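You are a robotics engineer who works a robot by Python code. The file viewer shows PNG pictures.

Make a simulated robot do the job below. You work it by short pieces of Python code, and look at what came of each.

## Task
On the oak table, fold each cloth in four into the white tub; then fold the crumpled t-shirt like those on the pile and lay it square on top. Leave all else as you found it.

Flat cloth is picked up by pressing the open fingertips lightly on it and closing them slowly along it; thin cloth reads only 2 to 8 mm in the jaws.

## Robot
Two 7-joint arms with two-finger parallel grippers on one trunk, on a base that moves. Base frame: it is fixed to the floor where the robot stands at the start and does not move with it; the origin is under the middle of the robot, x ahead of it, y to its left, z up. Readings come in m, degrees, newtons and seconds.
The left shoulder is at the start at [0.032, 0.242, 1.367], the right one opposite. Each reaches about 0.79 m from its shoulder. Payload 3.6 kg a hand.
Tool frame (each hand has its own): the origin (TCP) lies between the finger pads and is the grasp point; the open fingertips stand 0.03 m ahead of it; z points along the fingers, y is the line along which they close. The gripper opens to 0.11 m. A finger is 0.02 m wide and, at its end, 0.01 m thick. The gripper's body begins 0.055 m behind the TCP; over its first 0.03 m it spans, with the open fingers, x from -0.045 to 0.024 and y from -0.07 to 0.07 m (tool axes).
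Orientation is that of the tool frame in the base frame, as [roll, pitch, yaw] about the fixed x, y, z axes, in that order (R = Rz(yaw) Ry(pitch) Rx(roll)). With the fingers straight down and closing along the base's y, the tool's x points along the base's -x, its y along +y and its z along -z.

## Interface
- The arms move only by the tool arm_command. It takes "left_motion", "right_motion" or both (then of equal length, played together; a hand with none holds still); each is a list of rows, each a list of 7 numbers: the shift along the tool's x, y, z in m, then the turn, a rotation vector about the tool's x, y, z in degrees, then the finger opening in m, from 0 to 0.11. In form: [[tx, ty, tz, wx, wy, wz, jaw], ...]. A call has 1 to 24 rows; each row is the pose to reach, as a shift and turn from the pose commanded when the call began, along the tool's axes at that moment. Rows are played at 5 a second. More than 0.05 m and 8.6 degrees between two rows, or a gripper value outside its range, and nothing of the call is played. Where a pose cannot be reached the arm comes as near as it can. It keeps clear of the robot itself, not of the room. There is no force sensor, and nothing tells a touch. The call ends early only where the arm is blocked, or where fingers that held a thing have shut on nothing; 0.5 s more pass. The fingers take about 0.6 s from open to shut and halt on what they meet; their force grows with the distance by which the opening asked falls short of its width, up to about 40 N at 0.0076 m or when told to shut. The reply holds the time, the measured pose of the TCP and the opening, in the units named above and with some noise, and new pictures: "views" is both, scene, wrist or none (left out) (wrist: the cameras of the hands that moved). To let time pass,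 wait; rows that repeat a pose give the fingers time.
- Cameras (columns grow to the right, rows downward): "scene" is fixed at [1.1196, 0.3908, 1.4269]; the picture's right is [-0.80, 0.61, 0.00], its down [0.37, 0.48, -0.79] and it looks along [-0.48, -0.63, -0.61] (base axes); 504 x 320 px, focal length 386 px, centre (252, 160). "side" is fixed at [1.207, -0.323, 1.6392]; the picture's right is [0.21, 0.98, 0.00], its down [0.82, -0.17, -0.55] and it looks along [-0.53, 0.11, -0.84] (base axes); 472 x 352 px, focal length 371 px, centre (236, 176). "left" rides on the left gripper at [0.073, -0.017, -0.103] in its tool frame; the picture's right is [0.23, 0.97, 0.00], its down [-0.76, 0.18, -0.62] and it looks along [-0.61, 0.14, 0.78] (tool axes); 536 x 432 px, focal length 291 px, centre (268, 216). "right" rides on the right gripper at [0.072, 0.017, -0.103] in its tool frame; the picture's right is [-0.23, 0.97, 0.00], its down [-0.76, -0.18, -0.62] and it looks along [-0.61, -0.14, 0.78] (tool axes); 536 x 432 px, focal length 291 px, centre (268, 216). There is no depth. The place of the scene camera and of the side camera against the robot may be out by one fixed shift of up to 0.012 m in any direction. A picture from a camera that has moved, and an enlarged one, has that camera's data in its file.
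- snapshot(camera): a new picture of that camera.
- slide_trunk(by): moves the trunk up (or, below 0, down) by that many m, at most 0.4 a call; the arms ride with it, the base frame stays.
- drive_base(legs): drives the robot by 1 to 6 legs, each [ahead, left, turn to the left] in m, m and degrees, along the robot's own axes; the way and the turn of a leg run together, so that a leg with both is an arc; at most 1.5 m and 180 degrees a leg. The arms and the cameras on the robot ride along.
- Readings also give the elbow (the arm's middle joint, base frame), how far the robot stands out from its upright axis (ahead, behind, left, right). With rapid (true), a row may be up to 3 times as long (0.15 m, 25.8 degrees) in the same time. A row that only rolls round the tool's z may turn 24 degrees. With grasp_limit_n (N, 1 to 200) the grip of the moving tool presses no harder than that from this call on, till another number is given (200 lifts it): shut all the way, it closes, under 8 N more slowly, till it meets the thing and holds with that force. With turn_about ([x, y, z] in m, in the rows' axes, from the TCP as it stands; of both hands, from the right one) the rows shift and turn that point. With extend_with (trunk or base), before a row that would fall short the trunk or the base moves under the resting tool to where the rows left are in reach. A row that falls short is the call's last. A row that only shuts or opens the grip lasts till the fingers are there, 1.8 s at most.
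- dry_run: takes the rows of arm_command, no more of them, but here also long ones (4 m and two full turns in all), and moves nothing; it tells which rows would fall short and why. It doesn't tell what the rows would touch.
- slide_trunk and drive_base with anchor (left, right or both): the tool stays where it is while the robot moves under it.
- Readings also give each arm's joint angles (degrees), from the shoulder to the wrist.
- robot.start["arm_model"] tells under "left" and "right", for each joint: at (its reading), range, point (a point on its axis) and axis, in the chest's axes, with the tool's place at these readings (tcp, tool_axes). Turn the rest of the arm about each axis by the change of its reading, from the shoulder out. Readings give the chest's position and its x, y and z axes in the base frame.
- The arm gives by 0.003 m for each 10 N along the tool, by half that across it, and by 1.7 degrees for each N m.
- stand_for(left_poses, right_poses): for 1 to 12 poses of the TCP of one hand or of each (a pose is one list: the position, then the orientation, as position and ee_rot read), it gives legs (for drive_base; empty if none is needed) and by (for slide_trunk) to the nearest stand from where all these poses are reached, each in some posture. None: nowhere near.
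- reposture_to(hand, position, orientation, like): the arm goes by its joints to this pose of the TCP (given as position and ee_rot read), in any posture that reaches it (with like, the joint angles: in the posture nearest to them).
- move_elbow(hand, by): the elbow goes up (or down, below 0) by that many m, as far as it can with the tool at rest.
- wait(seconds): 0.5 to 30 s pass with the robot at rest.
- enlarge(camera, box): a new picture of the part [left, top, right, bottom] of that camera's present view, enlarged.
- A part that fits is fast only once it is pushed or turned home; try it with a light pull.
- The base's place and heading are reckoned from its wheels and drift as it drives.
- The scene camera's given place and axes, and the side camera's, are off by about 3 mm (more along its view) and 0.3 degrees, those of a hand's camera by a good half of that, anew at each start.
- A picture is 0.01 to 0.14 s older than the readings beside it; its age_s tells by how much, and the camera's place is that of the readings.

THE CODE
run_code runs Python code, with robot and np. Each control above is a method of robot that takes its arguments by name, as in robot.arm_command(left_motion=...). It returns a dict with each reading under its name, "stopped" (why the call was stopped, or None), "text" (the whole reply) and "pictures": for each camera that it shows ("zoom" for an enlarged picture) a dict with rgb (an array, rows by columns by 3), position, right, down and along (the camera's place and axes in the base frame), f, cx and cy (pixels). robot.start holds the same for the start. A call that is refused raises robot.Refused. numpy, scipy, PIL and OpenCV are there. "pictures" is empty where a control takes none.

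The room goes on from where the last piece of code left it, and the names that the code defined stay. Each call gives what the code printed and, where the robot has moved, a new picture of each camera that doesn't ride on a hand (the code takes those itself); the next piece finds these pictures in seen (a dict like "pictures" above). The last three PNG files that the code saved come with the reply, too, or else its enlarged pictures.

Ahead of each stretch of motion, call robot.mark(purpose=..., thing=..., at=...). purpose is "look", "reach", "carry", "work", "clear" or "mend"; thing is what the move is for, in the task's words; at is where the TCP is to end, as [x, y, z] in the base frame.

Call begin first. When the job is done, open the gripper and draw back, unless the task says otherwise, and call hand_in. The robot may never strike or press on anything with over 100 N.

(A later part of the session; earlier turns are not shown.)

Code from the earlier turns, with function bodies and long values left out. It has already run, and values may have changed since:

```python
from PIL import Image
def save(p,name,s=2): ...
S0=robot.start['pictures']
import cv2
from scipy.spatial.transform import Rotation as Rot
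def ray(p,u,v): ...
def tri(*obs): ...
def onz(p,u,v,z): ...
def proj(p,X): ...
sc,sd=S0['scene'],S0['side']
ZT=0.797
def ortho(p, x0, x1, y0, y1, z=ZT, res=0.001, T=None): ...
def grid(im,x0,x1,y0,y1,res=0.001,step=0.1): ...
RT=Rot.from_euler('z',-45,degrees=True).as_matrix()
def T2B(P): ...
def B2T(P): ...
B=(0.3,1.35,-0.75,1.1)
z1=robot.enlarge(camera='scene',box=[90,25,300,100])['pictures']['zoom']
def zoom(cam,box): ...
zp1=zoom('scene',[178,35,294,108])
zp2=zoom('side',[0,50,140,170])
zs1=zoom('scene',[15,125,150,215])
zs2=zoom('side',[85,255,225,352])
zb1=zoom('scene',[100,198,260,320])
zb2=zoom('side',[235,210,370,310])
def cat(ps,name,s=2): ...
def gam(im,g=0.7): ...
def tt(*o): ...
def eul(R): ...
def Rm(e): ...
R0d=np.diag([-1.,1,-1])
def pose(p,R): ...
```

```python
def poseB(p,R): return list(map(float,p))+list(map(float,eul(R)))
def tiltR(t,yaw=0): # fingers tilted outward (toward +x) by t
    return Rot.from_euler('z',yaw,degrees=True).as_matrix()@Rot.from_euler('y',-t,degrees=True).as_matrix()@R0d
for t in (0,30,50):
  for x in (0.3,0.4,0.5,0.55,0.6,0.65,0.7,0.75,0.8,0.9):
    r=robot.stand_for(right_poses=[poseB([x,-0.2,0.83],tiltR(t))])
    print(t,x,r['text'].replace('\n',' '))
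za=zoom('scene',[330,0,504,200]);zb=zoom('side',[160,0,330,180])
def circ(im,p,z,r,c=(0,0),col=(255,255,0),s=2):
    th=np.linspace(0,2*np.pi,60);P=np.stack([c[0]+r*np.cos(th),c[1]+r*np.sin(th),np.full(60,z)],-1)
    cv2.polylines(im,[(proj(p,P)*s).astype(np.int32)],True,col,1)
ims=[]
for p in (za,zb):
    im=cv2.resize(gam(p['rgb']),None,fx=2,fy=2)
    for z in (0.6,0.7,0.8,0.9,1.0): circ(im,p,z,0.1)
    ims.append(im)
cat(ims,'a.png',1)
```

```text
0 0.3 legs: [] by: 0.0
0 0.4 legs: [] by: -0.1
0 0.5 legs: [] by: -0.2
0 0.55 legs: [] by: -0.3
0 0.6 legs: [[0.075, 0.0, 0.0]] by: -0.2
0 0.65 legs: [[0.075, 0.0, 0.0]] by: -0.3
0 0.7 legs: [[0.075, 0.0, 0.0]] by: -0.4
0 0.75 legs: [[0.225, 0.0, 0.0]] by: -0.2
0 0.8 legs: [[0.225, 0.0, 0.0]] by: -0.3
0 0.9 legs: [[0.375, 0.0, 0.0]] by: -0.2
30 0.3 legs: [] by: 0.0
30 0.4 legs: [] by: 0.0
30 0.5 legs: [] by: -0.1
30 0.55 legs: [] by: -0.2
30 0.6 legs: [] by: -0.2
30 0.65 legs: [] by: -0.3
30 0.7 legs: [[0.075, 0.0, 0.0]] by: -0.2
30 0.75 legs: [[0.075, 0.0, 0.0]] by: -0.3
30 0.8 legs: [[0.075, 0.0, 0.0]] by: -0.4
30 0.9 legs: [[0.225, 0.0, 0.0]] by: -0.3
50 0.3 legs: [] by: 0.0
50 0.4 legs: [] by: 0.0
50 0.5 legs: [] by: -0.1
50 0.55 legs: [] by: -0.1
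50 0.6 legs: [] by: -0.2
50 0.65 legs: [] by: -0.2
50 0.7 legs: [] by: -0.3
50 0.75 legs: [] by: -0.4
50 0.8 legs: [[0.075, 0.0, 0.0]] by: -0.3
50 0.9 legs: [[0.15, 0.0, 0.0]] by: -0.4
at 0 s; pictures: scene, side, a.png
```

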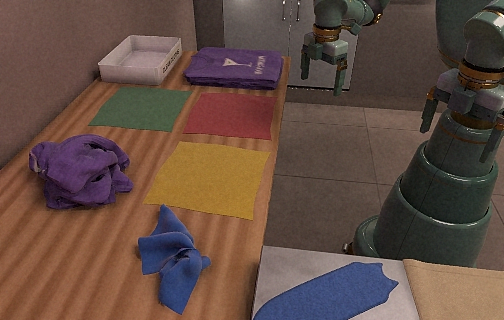

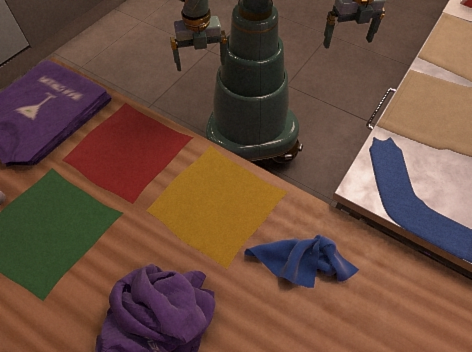

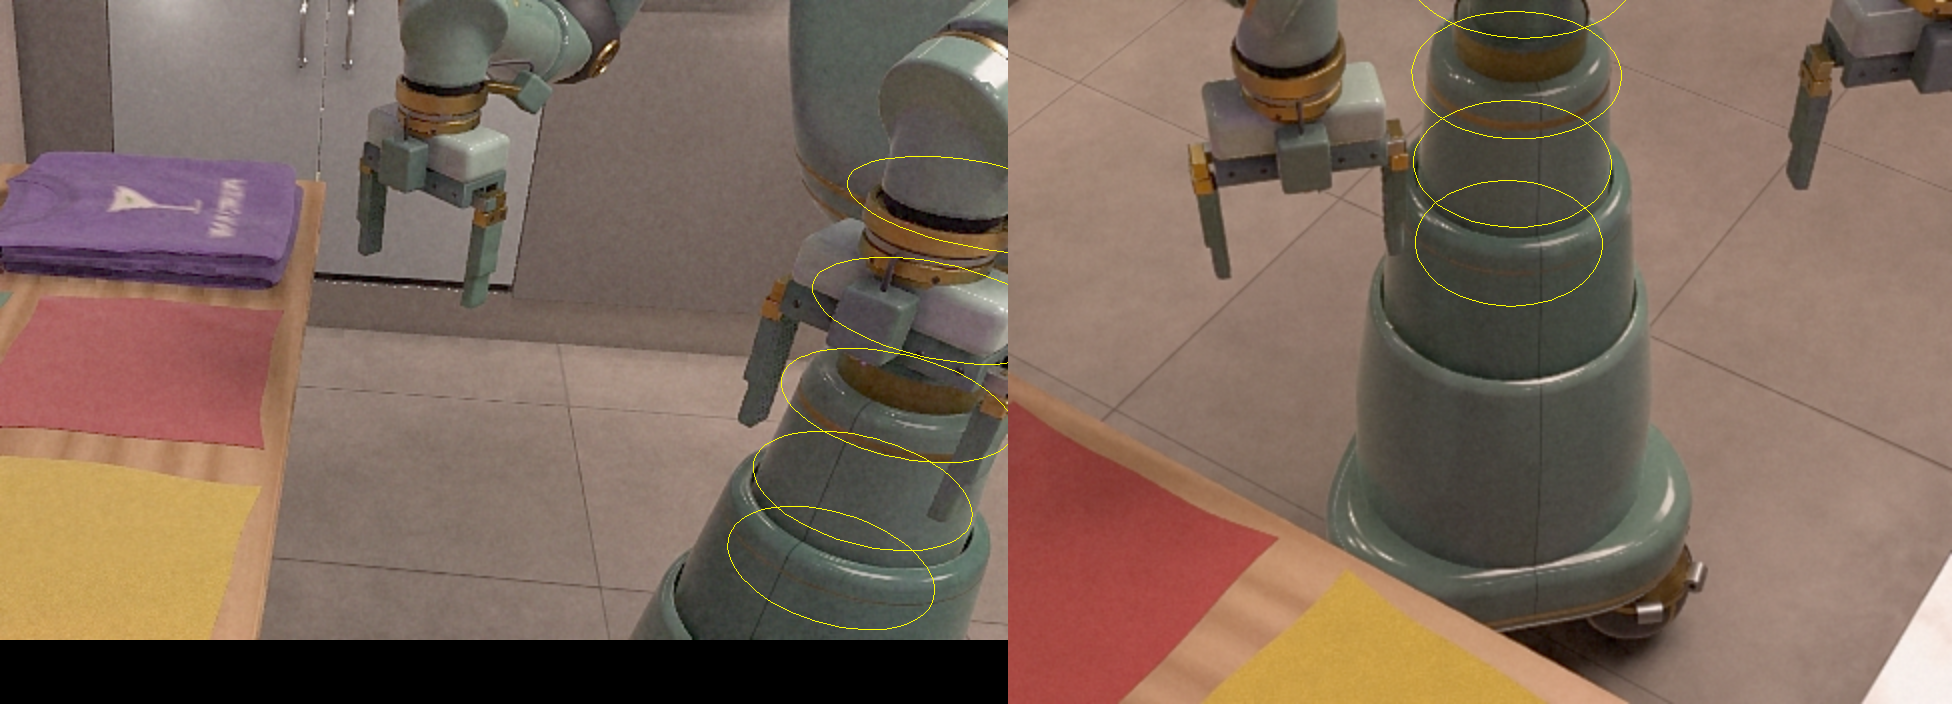

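```python
st=robot.start
def tipbox(p,R,w):
    out=[]
    for s in (-1,1):
        out.append([p+R@np.array([x,s*(w/2+y),0.03]) for x,y in ((-0.01,0),(0.01,0),(0.01,0.01),(-0.01,0.01))])
    return np.array(out)
def tipview(cam,st,h,half=30,off=np.zeros(3)):
    p=np.array(st[h+'_position']);R=Rm(st[h+'_ee_rot']);w=st[h+'_width']
    c=proj(S0[cam],p+R[:,2]*0.015+off)
    z=zoom(cam,[max(0,c[0]-half*1.4),max(0,c[1]-half),min(S0[cam]['rgb'].shape[1],c[0]+half*1.4),c[1]+half])
    im=cv2.resize(gam(z['rgb'],0.6),None,fx=2,fy=2,interpolation=cv2.INTER_CUBIC)
    for q in tipbox(p+off,R,w): cv2.polylines(im,[np.round(proj(z,q)*2).astype(np.int32)],True,(255,255,0),1)
    return im,z
a1,za1=tipview('scene',st,'right');a2,za2=tipview('side',st,'right');a3,za3=tipview('scene',st,'left',35);a4,za4=tipview('side',st,'left')
cat([a1,a2],'a.png',1);cat([a3,a4],'b.png',1)
for d in (0.10,0.12,0.14):
    print(robot.dry_run(right_motion=[[-d,0,0.153,0,0,0,0.11]])['text'])
```

```text
every row is in reach
every row is in reach
right hand would fall short: row 1 (row 1: the arm is stretched; short by 0.01 m and 0.0 degrees; the last pose is in reach with the trunk moved by -0.1 m; with extend_with the robot looks for a place from which the rows are in reach)
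at 0 s; pictures: scene, side, a.png, b.png
```

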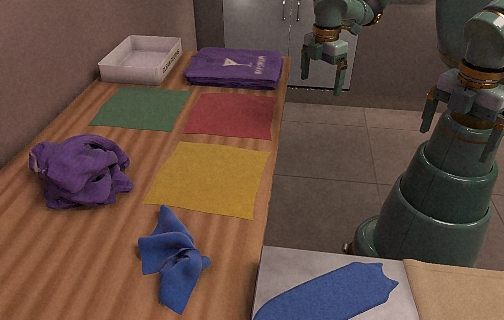

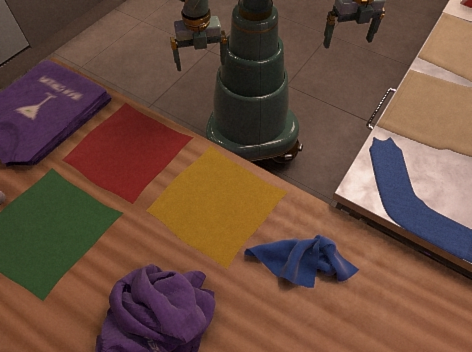

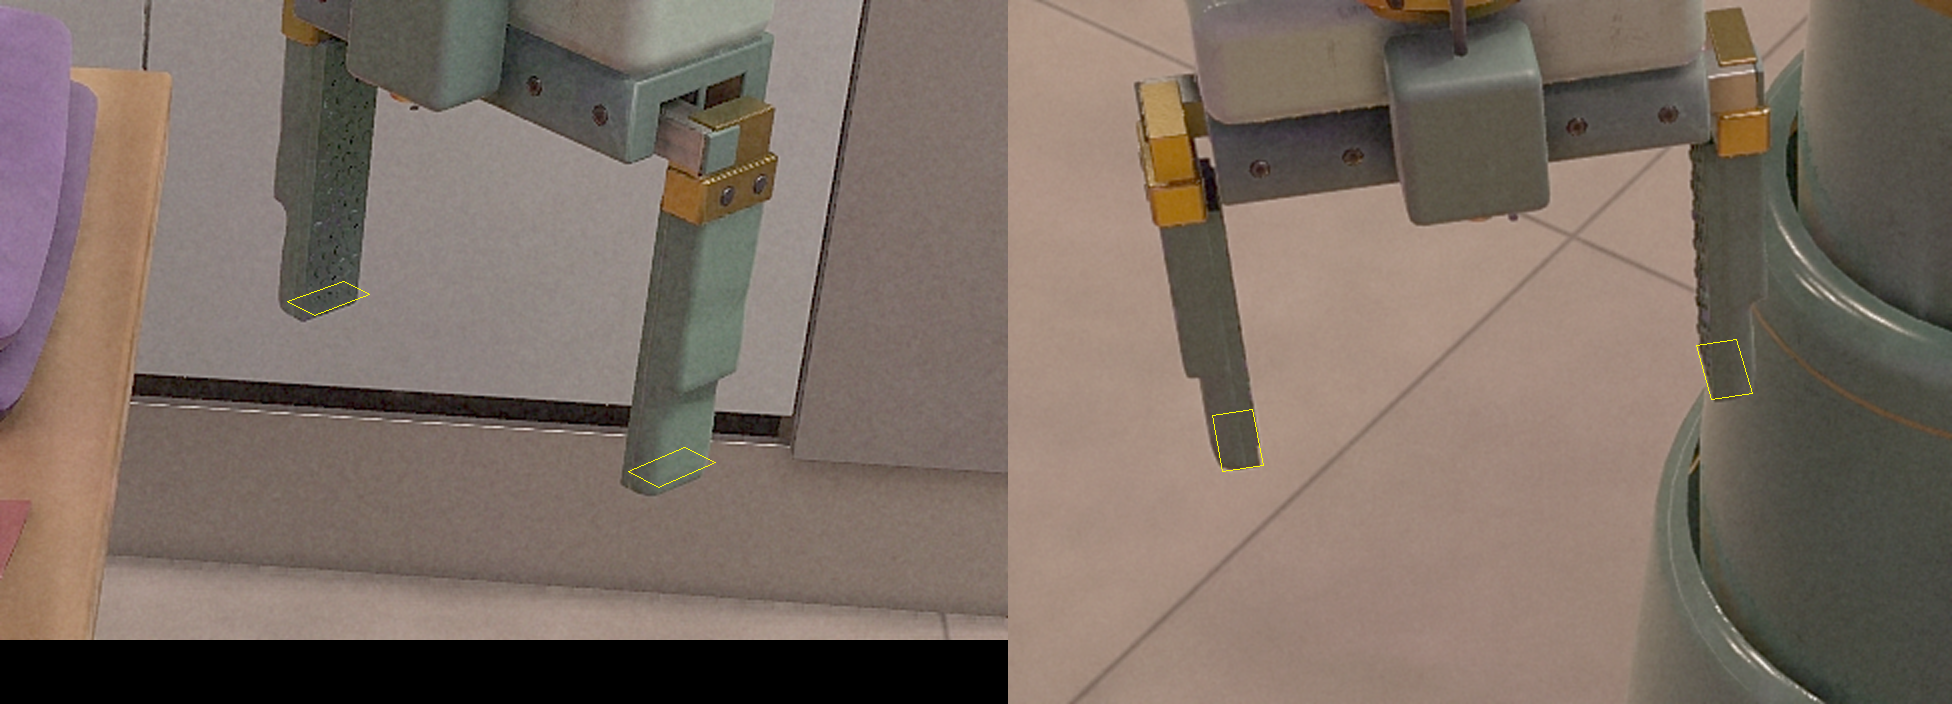

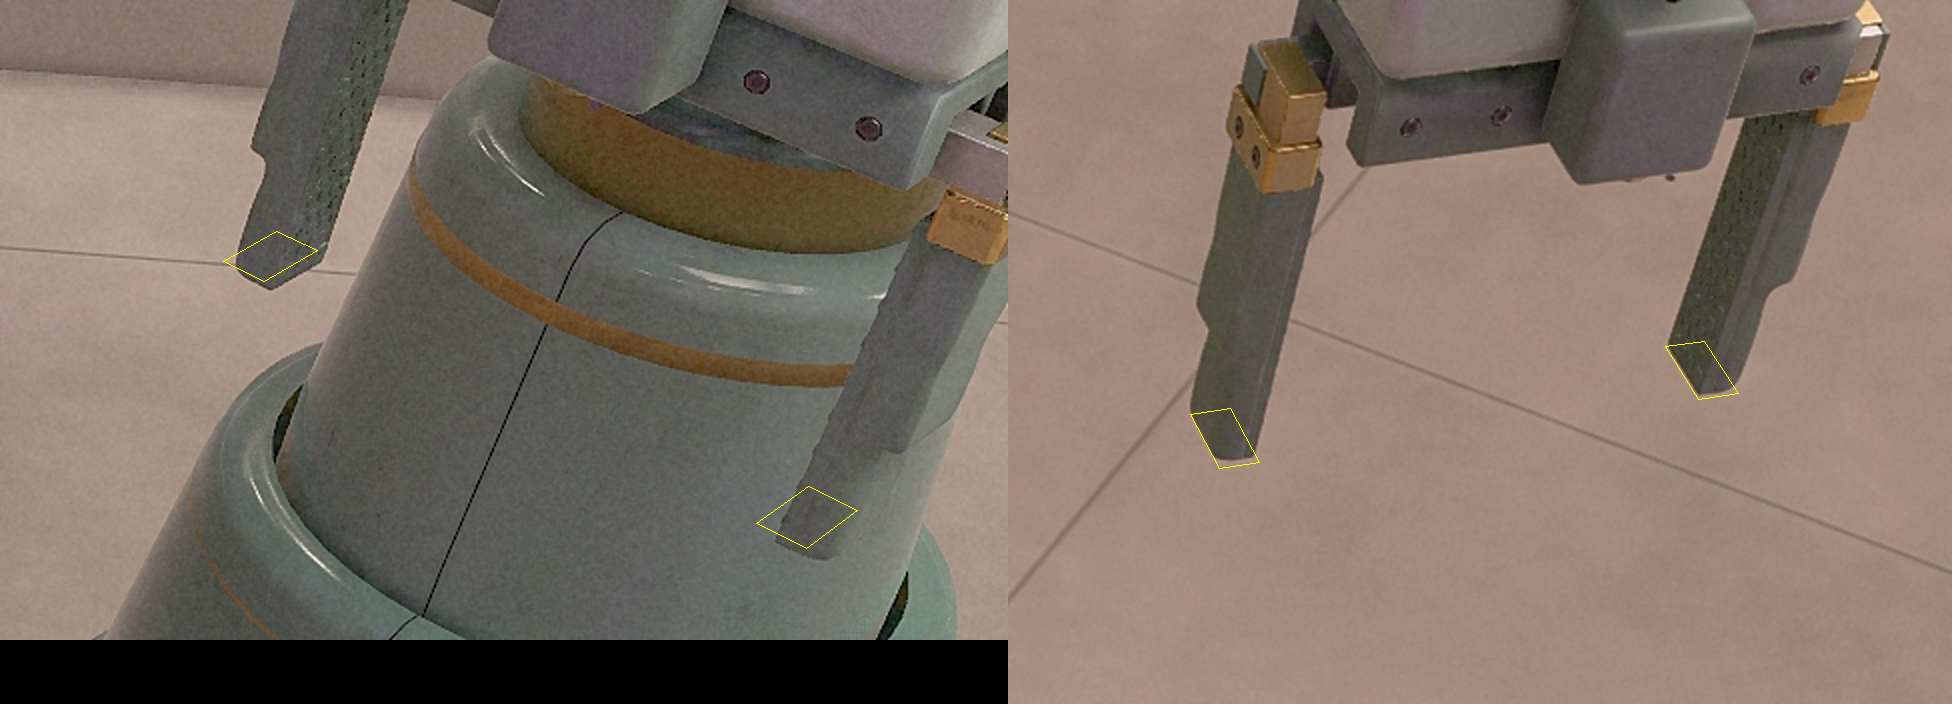

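```python
from scipy.spatial.transform import Slerp
from scipy.optimize import least_squares
AM=robot.start['arm_model']
def fk(h,q,full=False):
    m=AM[h];R=np.eye(3);t=np.zeros(3);pts=[]
    for i in range(7):
        pt=np.array(m['point'][i]);pts.append(R@pt+t)
        Ri=Rot.from_rotvec(np.array(m['axis'][i])*np.radians(q[i]-m['at'][i])).as_matrix()
        t=t+R@(pt-Ri@pt);R=R@Ri
    p=R@np.array(m['tcp'])+t;Rt=R@np.array(m['tool_axes']).T
    return (p,Rt,pts) if full else (p,Rt)
ST=dict(robot.start)
CMD={};JAW={'left':0.11,'right':0.11}
def upd(r):
    global ST
    ST.update({k:v for k,v in r.items() if k!='pictures'});return r
def meas(h): return B2T(ST[h+'_position']),RT.T@Rm(ST[h+'_ee_rot'])
def sync(hs=('left','right')):
    for h in hs: CMD[h]=meas(h)
def Rz(a): return Rot.from_euler('z',a,degrees=True).as_matrix()
def Ry(a): return Rot.from_euler('y',a,degrees=True).as_matrix()
def Rx(a): return Rot.from_euler('x',a,degrees=True).as_matrix()
def ori(yaw=0,out=0,left=0):
    # table frame: fingers down, yaw about z; then fingers lean toward +a (out) and toward +b (left)
    return Rx(left)@Ry(-out)@Rz(yaw)@R0d
def tipof(p,R): return p+R[:,2]*0.03
def show():
    for h in ('left','right'):
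        p,R=meas(h);e=p-CMD[h][0]
        print(h,'tip',tipof(p,R),'err mm',np.round(e*1000,1),'z',np.round(R[:,2],2),'w',ST[h+'_width'],'q',np.round(ST[h+'_joint angles']),'elb',np.round(B2T(ST[h+'_elbow']),2))
    x=ST['robot x, y, heading'];print('base',B2T([x[0],x[1],0])[:2],x[2]+45,'chest',B2T(ST['chest position']),'pitch',round(np.degrees(np.arcsin(-ST['chest axes'][0][2])),1),'trunk',ST['trunk travel left (down, up)'],'t',ST['time'])
def mark(purpose,thing,at):
    robot.mark(purpose=purpose,thing=thing,at=[float(v) for v in T2B(at)])
def W(tip,R,jaw): # waypoint by fingertip position
    return (np.array(tip,float)-R[:,2]*0.03,R,jaw)
def plan(wps,v=0.04,w=8.0,ease=True):
    # wps: {hand:[ (p,R,jaw), ...]} same count; v: m per row (scalar or per segment) -> absolute rows
    hs=list(wps);n=len(wps[hs[0]]);out={h:[] for h in hs}
    prev={h:(CMD[h][0],CMD[h][1],JAW[h]) for h in hs}
    vs=v if np.ndim(v) else [v]*n
    for i in range(n):
        k=1
        for h in hs:
            p,R,j=wps[h][i];p0,R_0,j0=prev[h]
            k=max(k,np.ceil(np.linalg.norm(p-p0)/vs[i]-1e-6),np.ceil(np.degrees(Rot.from_matrix(R_0.T@R).magnitude())/w-1e-6))
        k=int(k)
        for h in hs:
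            p,R,j=wps[h][i];p0,R_0,j0=prev[h];rv=Rot.from_matrix(R_0.T@R).as_rotvec()
            for s in np.arange(1,k+1)/k:
                out[h].append((p0+(p-p0)*s,R_0@Rot.from_rotvec(rv*s).as_matrix(),j0+(j-j0)*s))
            prev[h]=(p,R,j)
    return out
def rel(h,rows):
    p0,R_0=CMD[h]
    return [[float(x) for x in R_0.T@(p-p0)]+[float(x) for x in Rot.from_matrix(R_0.T@R).as_rotvec(degrees=True)]+[float(np.clip(j,0,0.11))] for p,R,j in rows]
def dry(rows):
    n=len(next(iter(rows.values())));idx=np.unique(np.round(np.linspace(0,n-1,min(n,24))).astype(int))
    return robot.dry_run(**{h+'_motion':rel(h,[rows[h][i] for i in idx]) for h in rows})['text']
class Stop(Exception): pass
def play(rows,**kw):
    n=len(next(iter(rows.values())));nc=int(np.ceil(n/24));cut=np.round(np.linspace(0,n,nc+1)).astype(int)
    for i,j in zip(cut[:-1],cut[1:]):
        r=upd(robot.arm_command(**{h+'_motion':rel(h,rows[h][i:j]) for h in rows},**kw))
        for h in rows: CMD[h]=rows[h][j-1][:2];JAW[h]=rows[h][j-1][2]
        if r['stopped']:
            print('STOPPED',r['text']);sync(list(rows));raise Stop(r['stopped'])
    return r
def go(wps,v=0.04,w=8.0,check=True,**kw):
    rows=plan(wps,v,w)
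    if check:
        t=dry(rows)
        if 'every row is in reach' not in t: print(t);raise Stop('dry run')
    return play(rows,**kw)
def jaws(d,step=0.008,**kw):
    n=int(max(1,np.ceil(max(abs(d[h]-JAW[h]) for h in d)/step)))
    return play({h:[(CMD[h][0],CMD[h][1],JAW[h]+(d[h]-JAW[h])*s) for s in np.arange(1,n+1)/n] for h in d},**kw)
def drive(legs,**kw):
    r=upd(robot.drive_base(legs=legs,**kw));sync()
    if r['stopped']: print('STOPPED',r['text'])
    return r
def trunk(by,**kw):
    r=upd(robot.slide_trunk(by=by,**kw));sync()
    if r['stopped']: print('STOPPED',r['text'])
    return r
sync()
mark('reach','red cloth',[0.6,0.02,1.0])
drive([[0,0,-45],[0.25,0.03,0]])
show()
print(ST['stands out'])
rows=plan({'left':[W([0.60,0.135,1.02],ori(-90),0.05)],'right':[W([0.60,-0.095,1.02],ori(90),0.05)]})
print(dry(rows))
```

```text
left tip [0.7045 0.1551 1.0028] err mm [0. 0. 0.] z [-0.01  0.   -1.  ] w 0.1099 q [  42.   19.  -44.   94.   97. -141.  101.] elb [0.5  0.34 1.15]
right tip [ 0.6444 -0.2351  0.9537] err mm [0. 0. 0.] z [-0.01  0.01 -1.  ] w 0.1099 q [ 17.  20. -16. 105. 146. 148. 142.] elb [ 0.38 -0.32  1.09]
base [0.2569 0.024 ] -1.2000000000000028 chest [0.2651 0.024  1.3672] pitch 2.0 trunk [-0.481, 0.282] t 5.5
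[0.5, 0.32, 0.4, 0.41]
every row is in reach
at 5 s; pictures: scene, side
```

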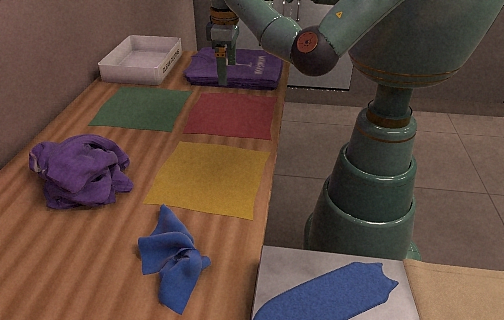

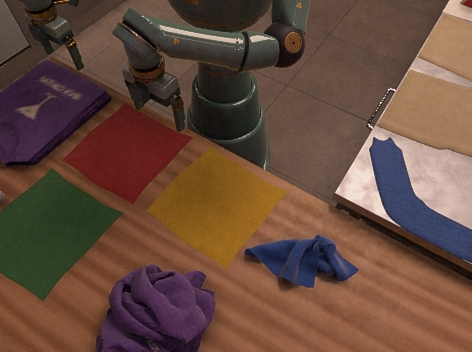

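```python
mark('reach','red cloth',[0.60,0.02,0.88])
go({'left':[W([0.60,0.135,1.00],ori(-90),0.05)],'right':[W([0.60,-0.095,1.00],ori(90),0.05)]})
trunk(-0.15)
show();print(ST['stands out'])
def region(cam,a0,a1,b0,b1,z0=ZT,z1=None):
    P=T2B([[a,b,z] for a in (a0,a1) for b in (b0,b1) for z in (z0,z1 or z0)])
    uv=proj(S0[cam],P);H,Wd=S0[cam]['rgb'].shape[:2]
    lo=np.maximum(uv.min(0)-2,0);hi=np.minimum(uv.max(0)+2,[Wd,H])
    return zoom(cam,[lo[0],lo[1],hi[0],hi[1]])
def top(cam,a0,a1,b0,b1,z=ZT,res=0.0005,step=0.05,g=0.75):
    p=region(cam,a0,a1,b0,b1,z) if isinstance(cam,str) else cam
    return grid(gam(ortho(p,a0,a1,b0,b1,z,res,T2B),g),a0,a1,b0,b1,res,step)
def hand(h): return robot.snapshot(camera=h)['pictures'][h]
a2,_=tipview('side',ST,'right');a4,_=tipview('side',ST,'left');a1,_=tipview('scene',ST,'right');a3,_=tipview('scene',ST,'left')
cat([np.vstack([a1,a3]),np.vstack([a2,a4])],'a.png',0.75)
hl,hr=hand('left'),hand('right')
cat([hl,hr],'b.png',1.8)
B=(0.53,0.90,-0.15,0.20)
cat([top('side',*B),top(hl,*B),top(hr,*B)],'c.png',0.9)
```

```text
left tip [0.5999 0.1346 0.8504] err mm [0. 0. 0.] z [-0.   -0.01 -1.  ] w 0.0502 q [  68.   37.  -88.  123.   97. -108.   32.] elb [0.56 0.42 1.09]
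right tip [ 0.5997 -0.0948  0.8506] err mm [0. 0. 0.] z [-0.  0. -1.] w 0.0502 q [ 33.  22. -48. 121. 143. 165.  76.] elb [ 0.46 -0.32  0.96]
base [0.2567 0.0239] -1.2000000000000028 chest [0.2956 0.0231 1.2174] pitch 6.9 trunk [-0.331, 0.432] t 10.6
[0.41, 0.32, 0.46, 0.41]
at 11 s; pictures: scene, side, a.png, b.png, c.png
```

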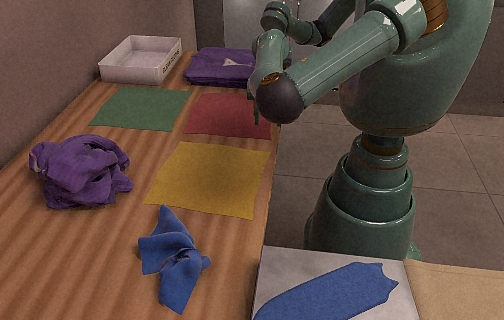

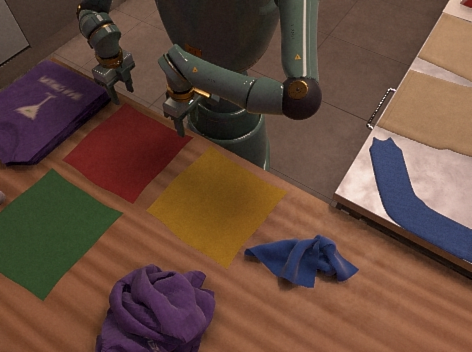

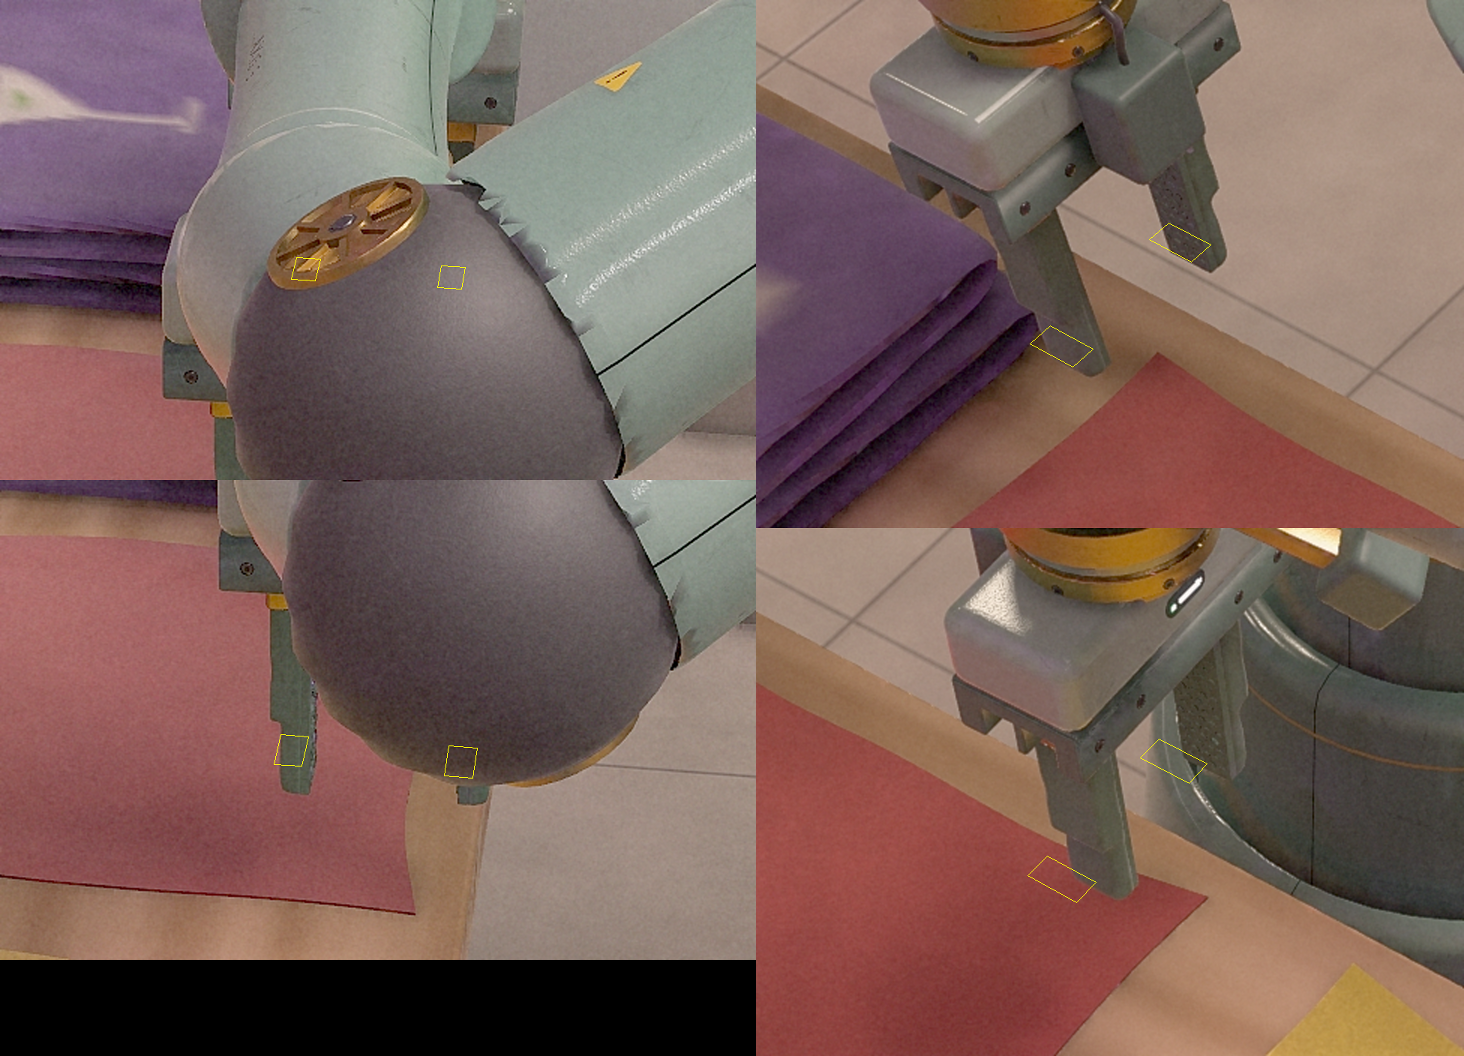

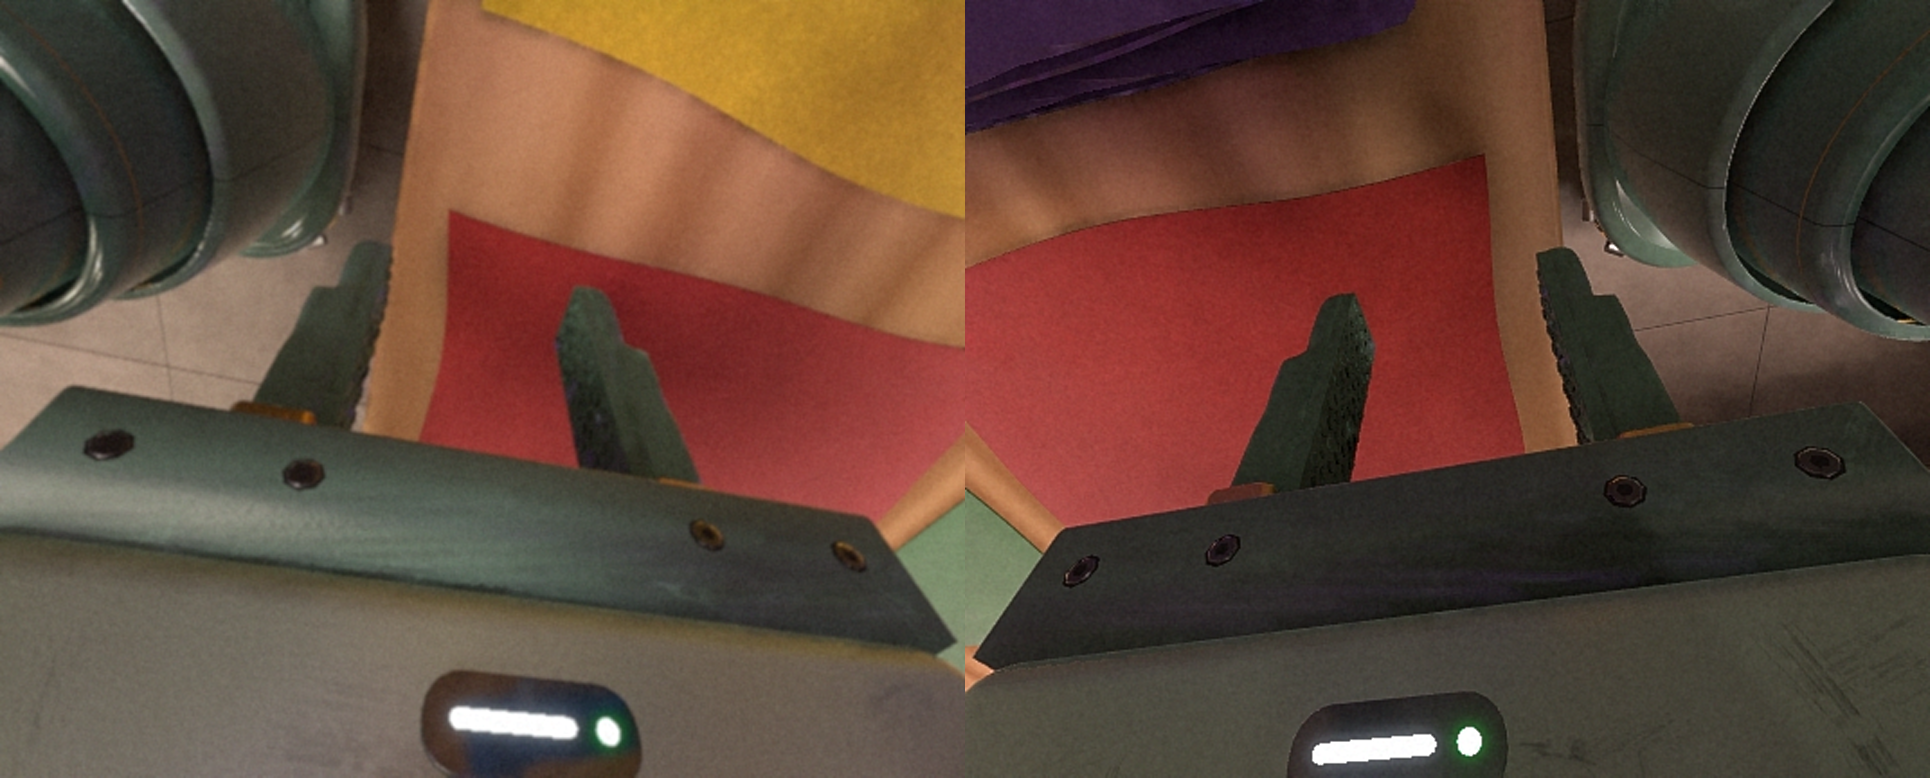

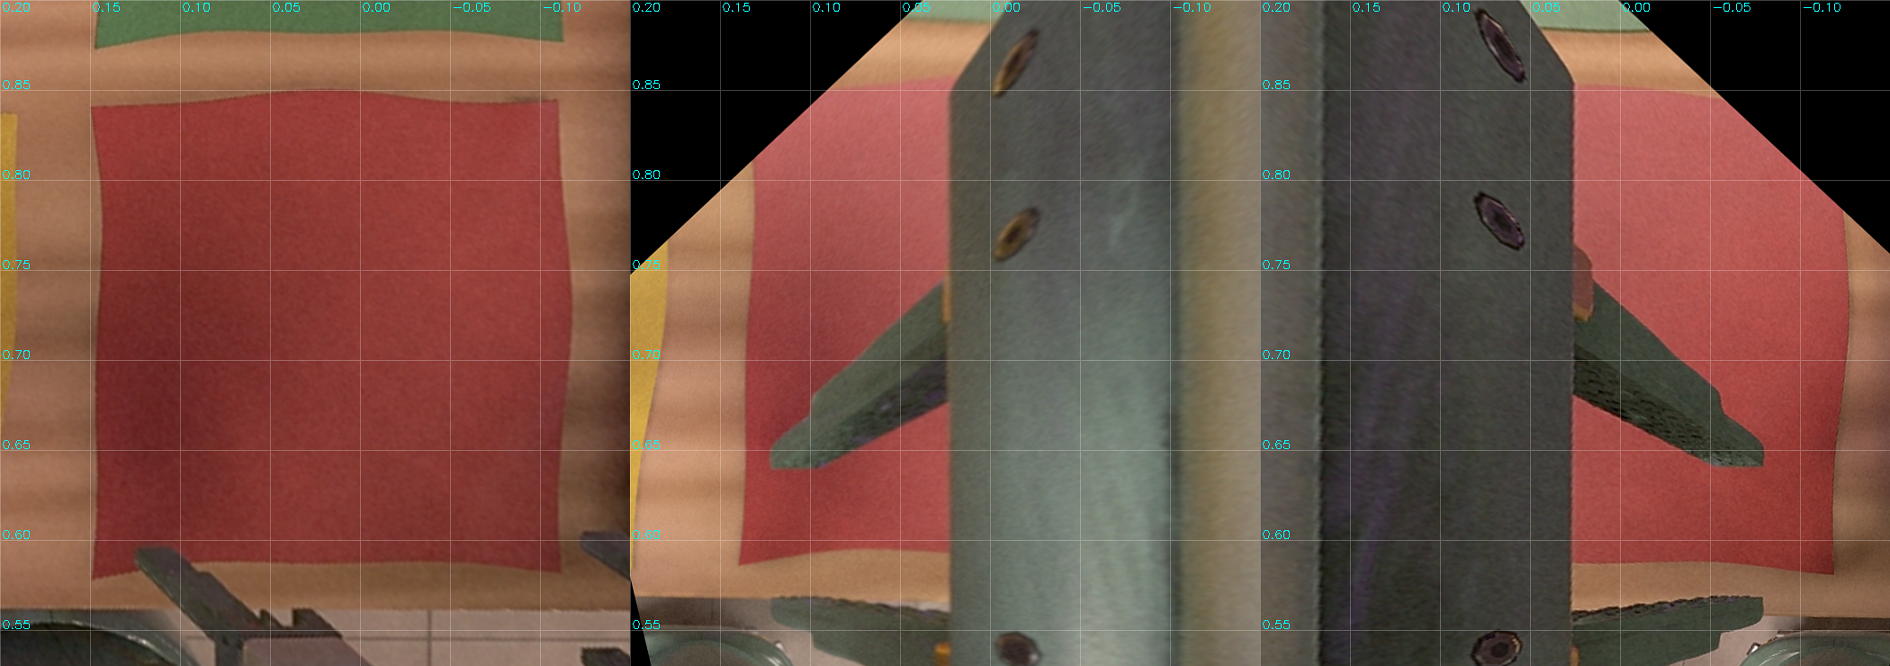

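```python
mark('reach','red cloth',[0.609,0.01,0.828])
PL=np.array([0.610,0.123]);PR=np.array([0.606,-0.104])
go({'left':[W([*PL,0.815],ori(-90),0.032),W([*PL,0.803],ori(-90),0.032)],'right':[W([*PR,0.815],ori(90),0.032),W([*PR,0.803],ori(90),0.032)]},v=[0.02,0.008])
show()
zc={'left':0.803,'right':0.803}
for i in range(5):
    hs=[h for h in zc if (meas(h)[0]-CMD[h][0])[2]<0.0012]
    if not hs: break
    for h in hs: zc[h]-=0.003
    go({h:[W([*(PL if h=='left' else PR),zc[h]],CMD[h][1],0.032)] for h in hs},check=False)
    print(zc,[np.round(1000*(meas(h)[0]-CMD[h][0]),1) for h in zc])
hl,hr=hand('left'),hand('right')
cat([hl,hr],'b.png',1.8)
```

```text
left tip [0.6104 0.1231 0.8023] err mm [ 0.4 -0.  -0.7] z [-0.  0. -1.] w 0.032 q [  62.   33.  -89.  114.   89. -104.   26.] elb [0.55 0.4  1.06]
right tip [ 0.6065 -0.1042  0.8022] err mm [ 0.5 -0.3 -0.8] z [-0.  0. -1.] w 0.032 q [ 22.  17. -40. 115. 142. 152.  73.] elb [ 0.41 -0.3   0.93]
base [0.2567 0.0239] -1.2000000000000028 chest [0.2966 0.023  1.2175] pitch 7.0 trunk [-0.331, 0.432] t 11.9
{'left': 0.8, 'right': 0.8} [array([0.4, 0.2, 0.6]), array([ 0.5, -0.3,  0.6])]
{'left': 0.797, 'right': 0.797} [array([0.4, 0.2, 3.4]), array([ 0.4, -0.2,  3.4])]
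at 13 s; pictures: scene, side, b.png
```

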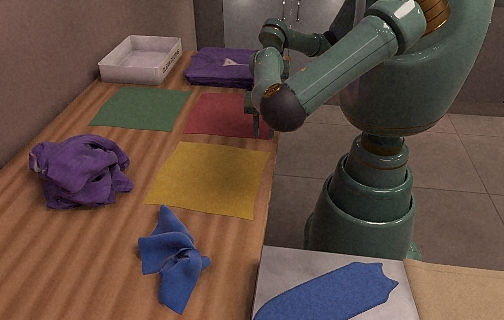

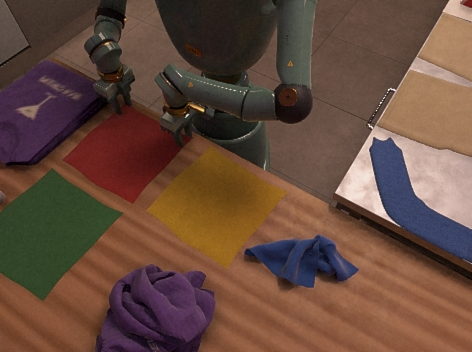

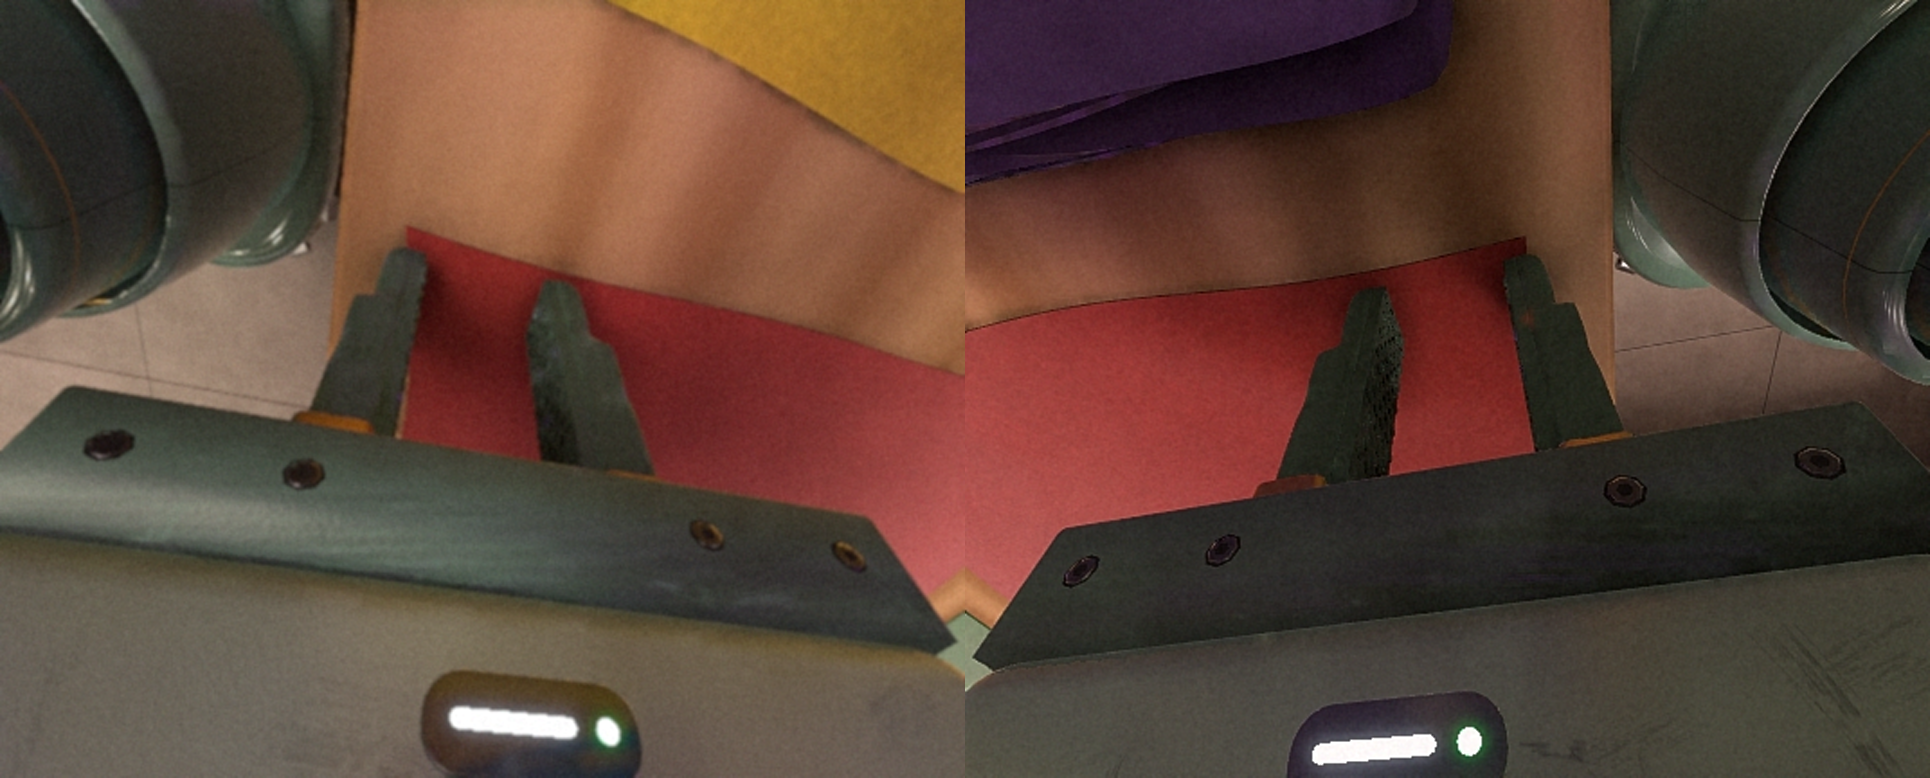

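```python
ZT=0.800
mark('work','red cloth',[0.63,0.01,0.88])
rows={h:[W([*(PL if h=='left' else PR),0.7985],CMD[h][1],j) for j in (0.027,0.021,0.015,0.009,0.003,0,0)] for h in ('left','right')}
play(rows);show()
hl0,hr0=hand('left'),hand('right')
go({'left':[W([PL[0]+0.01,PL[1],0.85],ori(-90),0)],'right':[W([PR[0]+0.01,PR[1],0.85],ori(90),0)]},v=0.017)
show()
hl,hr=hand('left'),hand('right')
cat([np.vstack([hl0['rgb'][60:300],hl['rgb'][60:300]]),np.vstack([hr0['rgb'][60:300],hr['rgb'][60:300]])],'b.png',1.8)
cat([region('side',0.55,0.88,-0.15,0.18,0.8,0.88),region('scene',0.55,0.88,-0.15,0.18,0.8,0.88)],'a.png')
```

```text
left tip [0.6104 0.1228 0.8005] err mm [ 0.3 -0.3  2. ] z [ 0.  0. -1.] w 0.0017 q [  62.   33.  -89.  114.   89. -104.   26.] elb [0.55 0.4  1.06]
right tip [ 0.6062 -0.1038  0.8005] err mm [-0.   0.2  2. ] z [ 0.01  0.   -1.  ] w 0.0017 q [ 22.  17. -40. 115. 143. 150.  75.] elb [ 0.41 -0.3   0.93]
base [0.2567 0.0239] -1.2000000000000028 chest [0.2957 0.0231 1.2177] pitch 6.9 trunk [-0.331, 0.432] t 19.9
left tip [0.6203 0.1238 0.8501] err mm [0.2 0.7 0.1] z [ 0.  0. -1.] w 0.0 q [  69.   34.  -88.  118.   98. -108.   30.] elb [0.57 0.41 1.09]
right tip [ 0.6159 -0.1042  0.8495] err mm [-0.3 -0.1 -0.5] z [ 0.01 -0.   -1.  ] w 0.0017 q [ 33.  22. -45. 119. 144. 163.  73.] elb [ 0.46 -0.32  0.96]
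base [0.2567 0.0239] -1.2000000000000028 chest [0.2968 0.023  1.2174] pitch 7.0 trunk [-0.331, 0.432] t 21.2
at 21 s; pictures: scene, side, b.png, a.png
```

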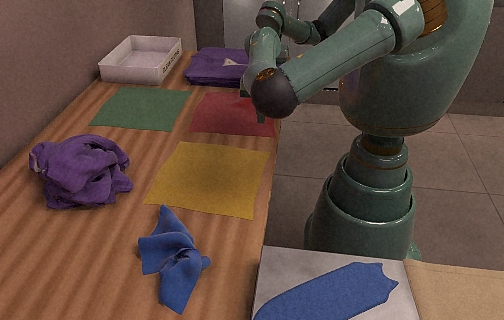

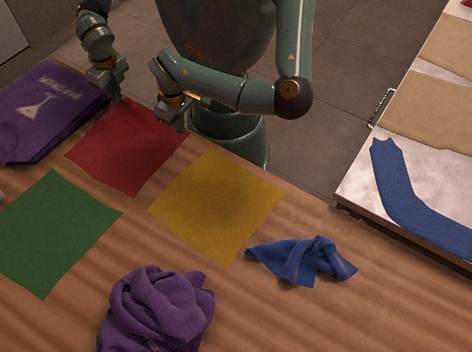

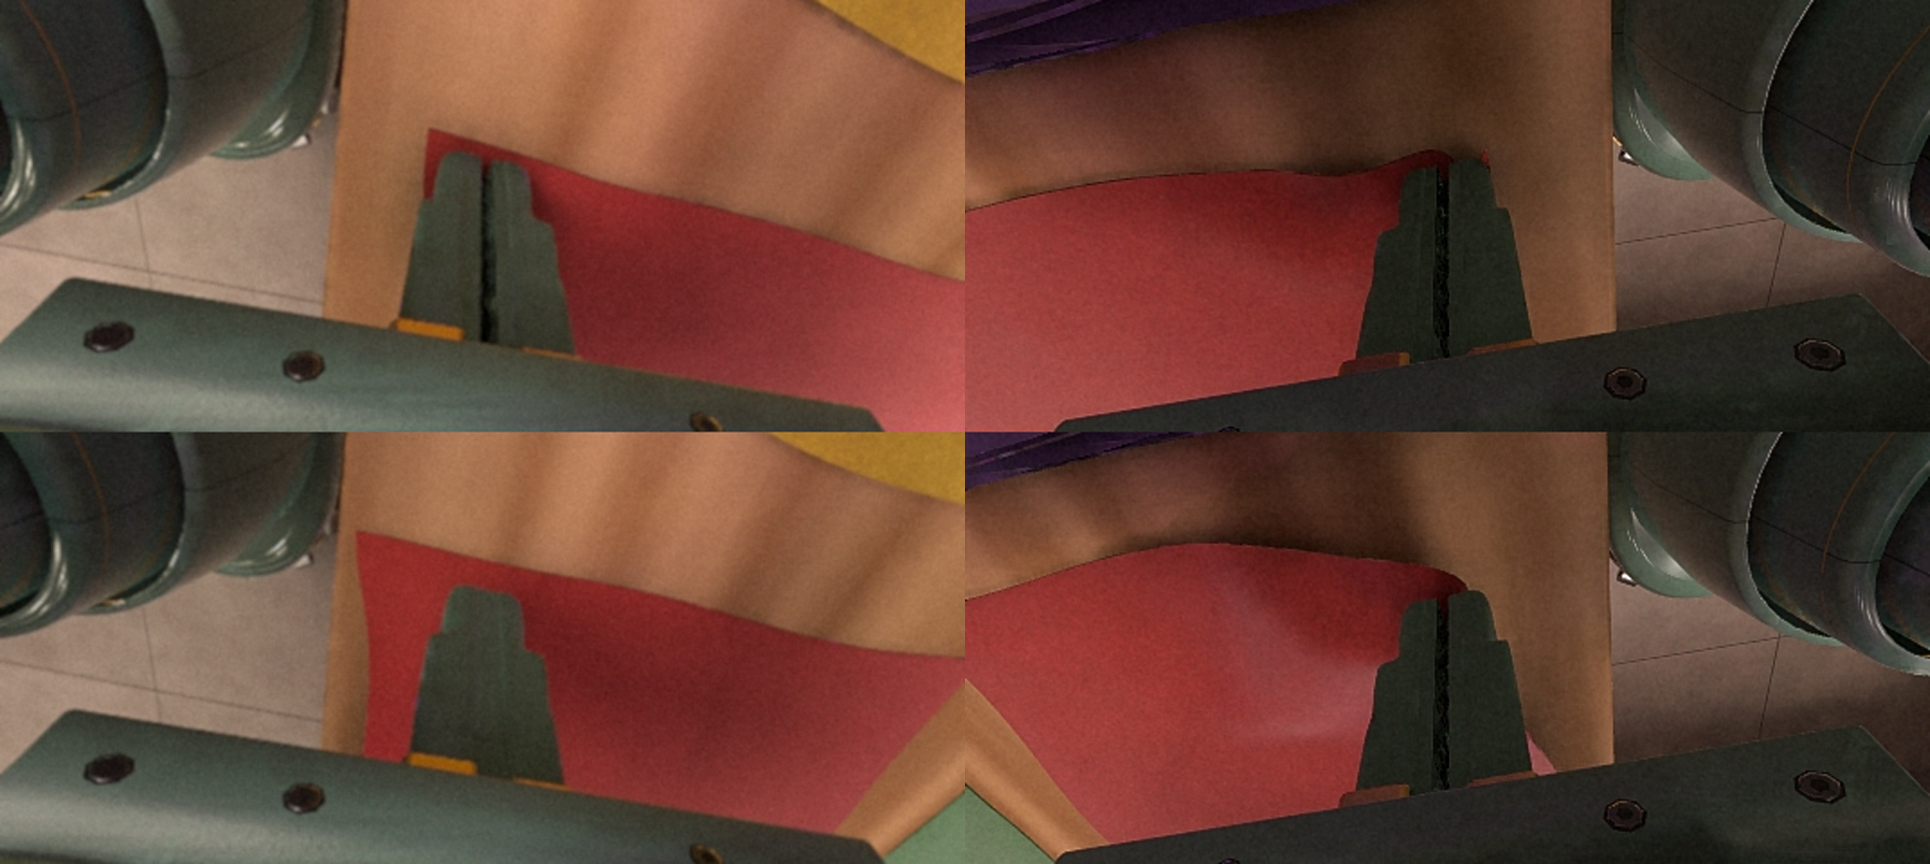

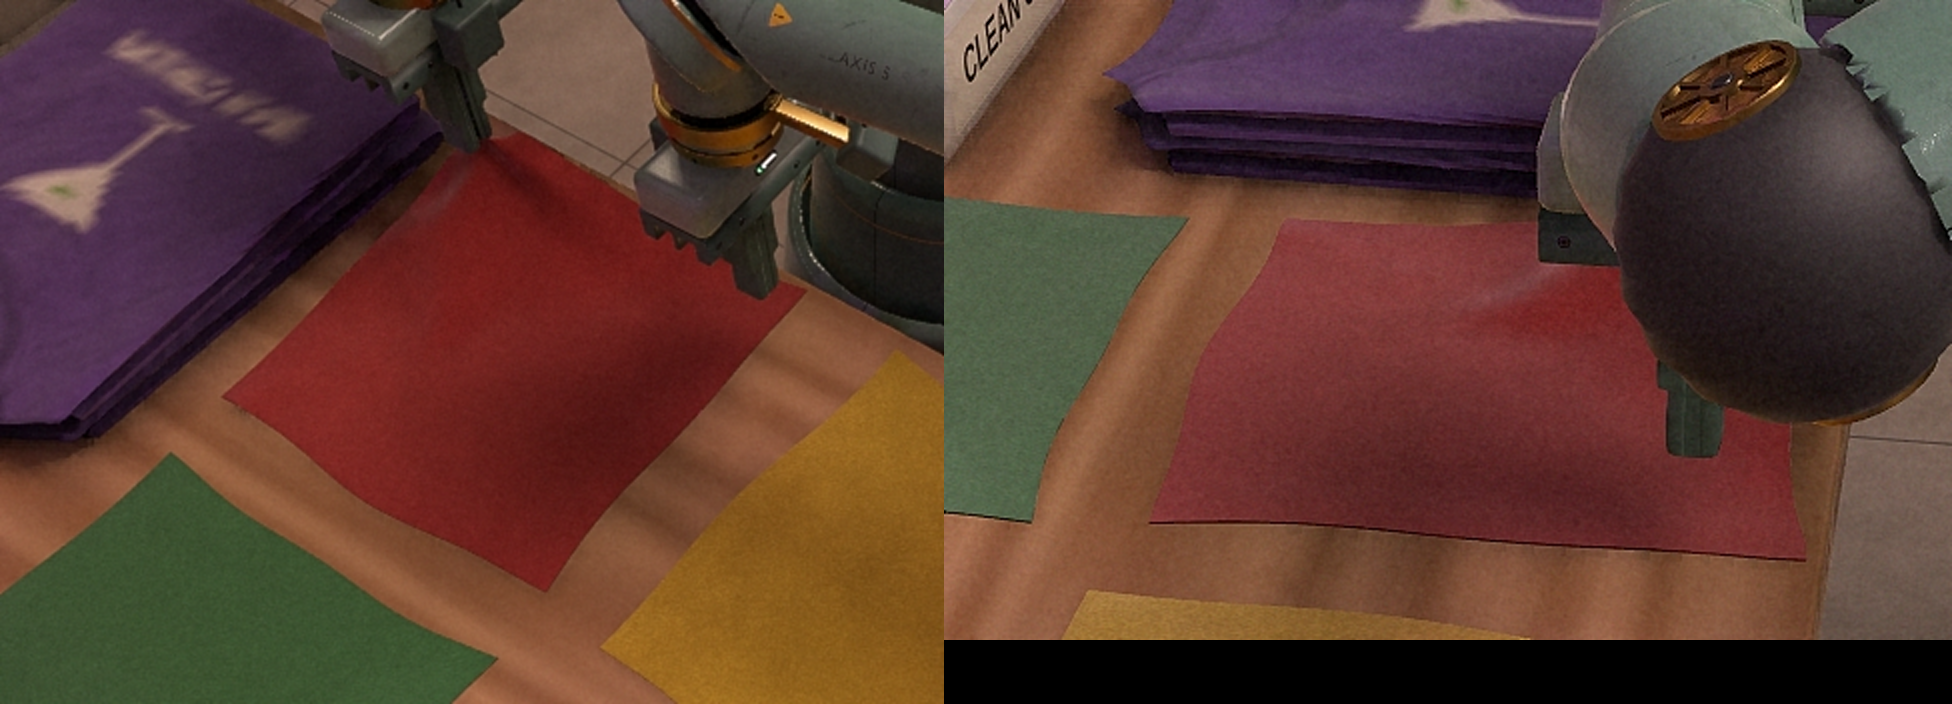

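```python
zr=zoom('right',[190,110,370,255]);zs=zoom('side',[105,88,150,122])
cat([gam(zr['rgb']),gam(zs['rgb'])],'a.png',1.8)
B=(0.53,0.90,-0.15,0.20)
cat([top('side',*B,z=0.8),top(hl,*B,z=0.8)],'c.png',1)
```

```text
at 21 s; pictures: a.png, c.png
```

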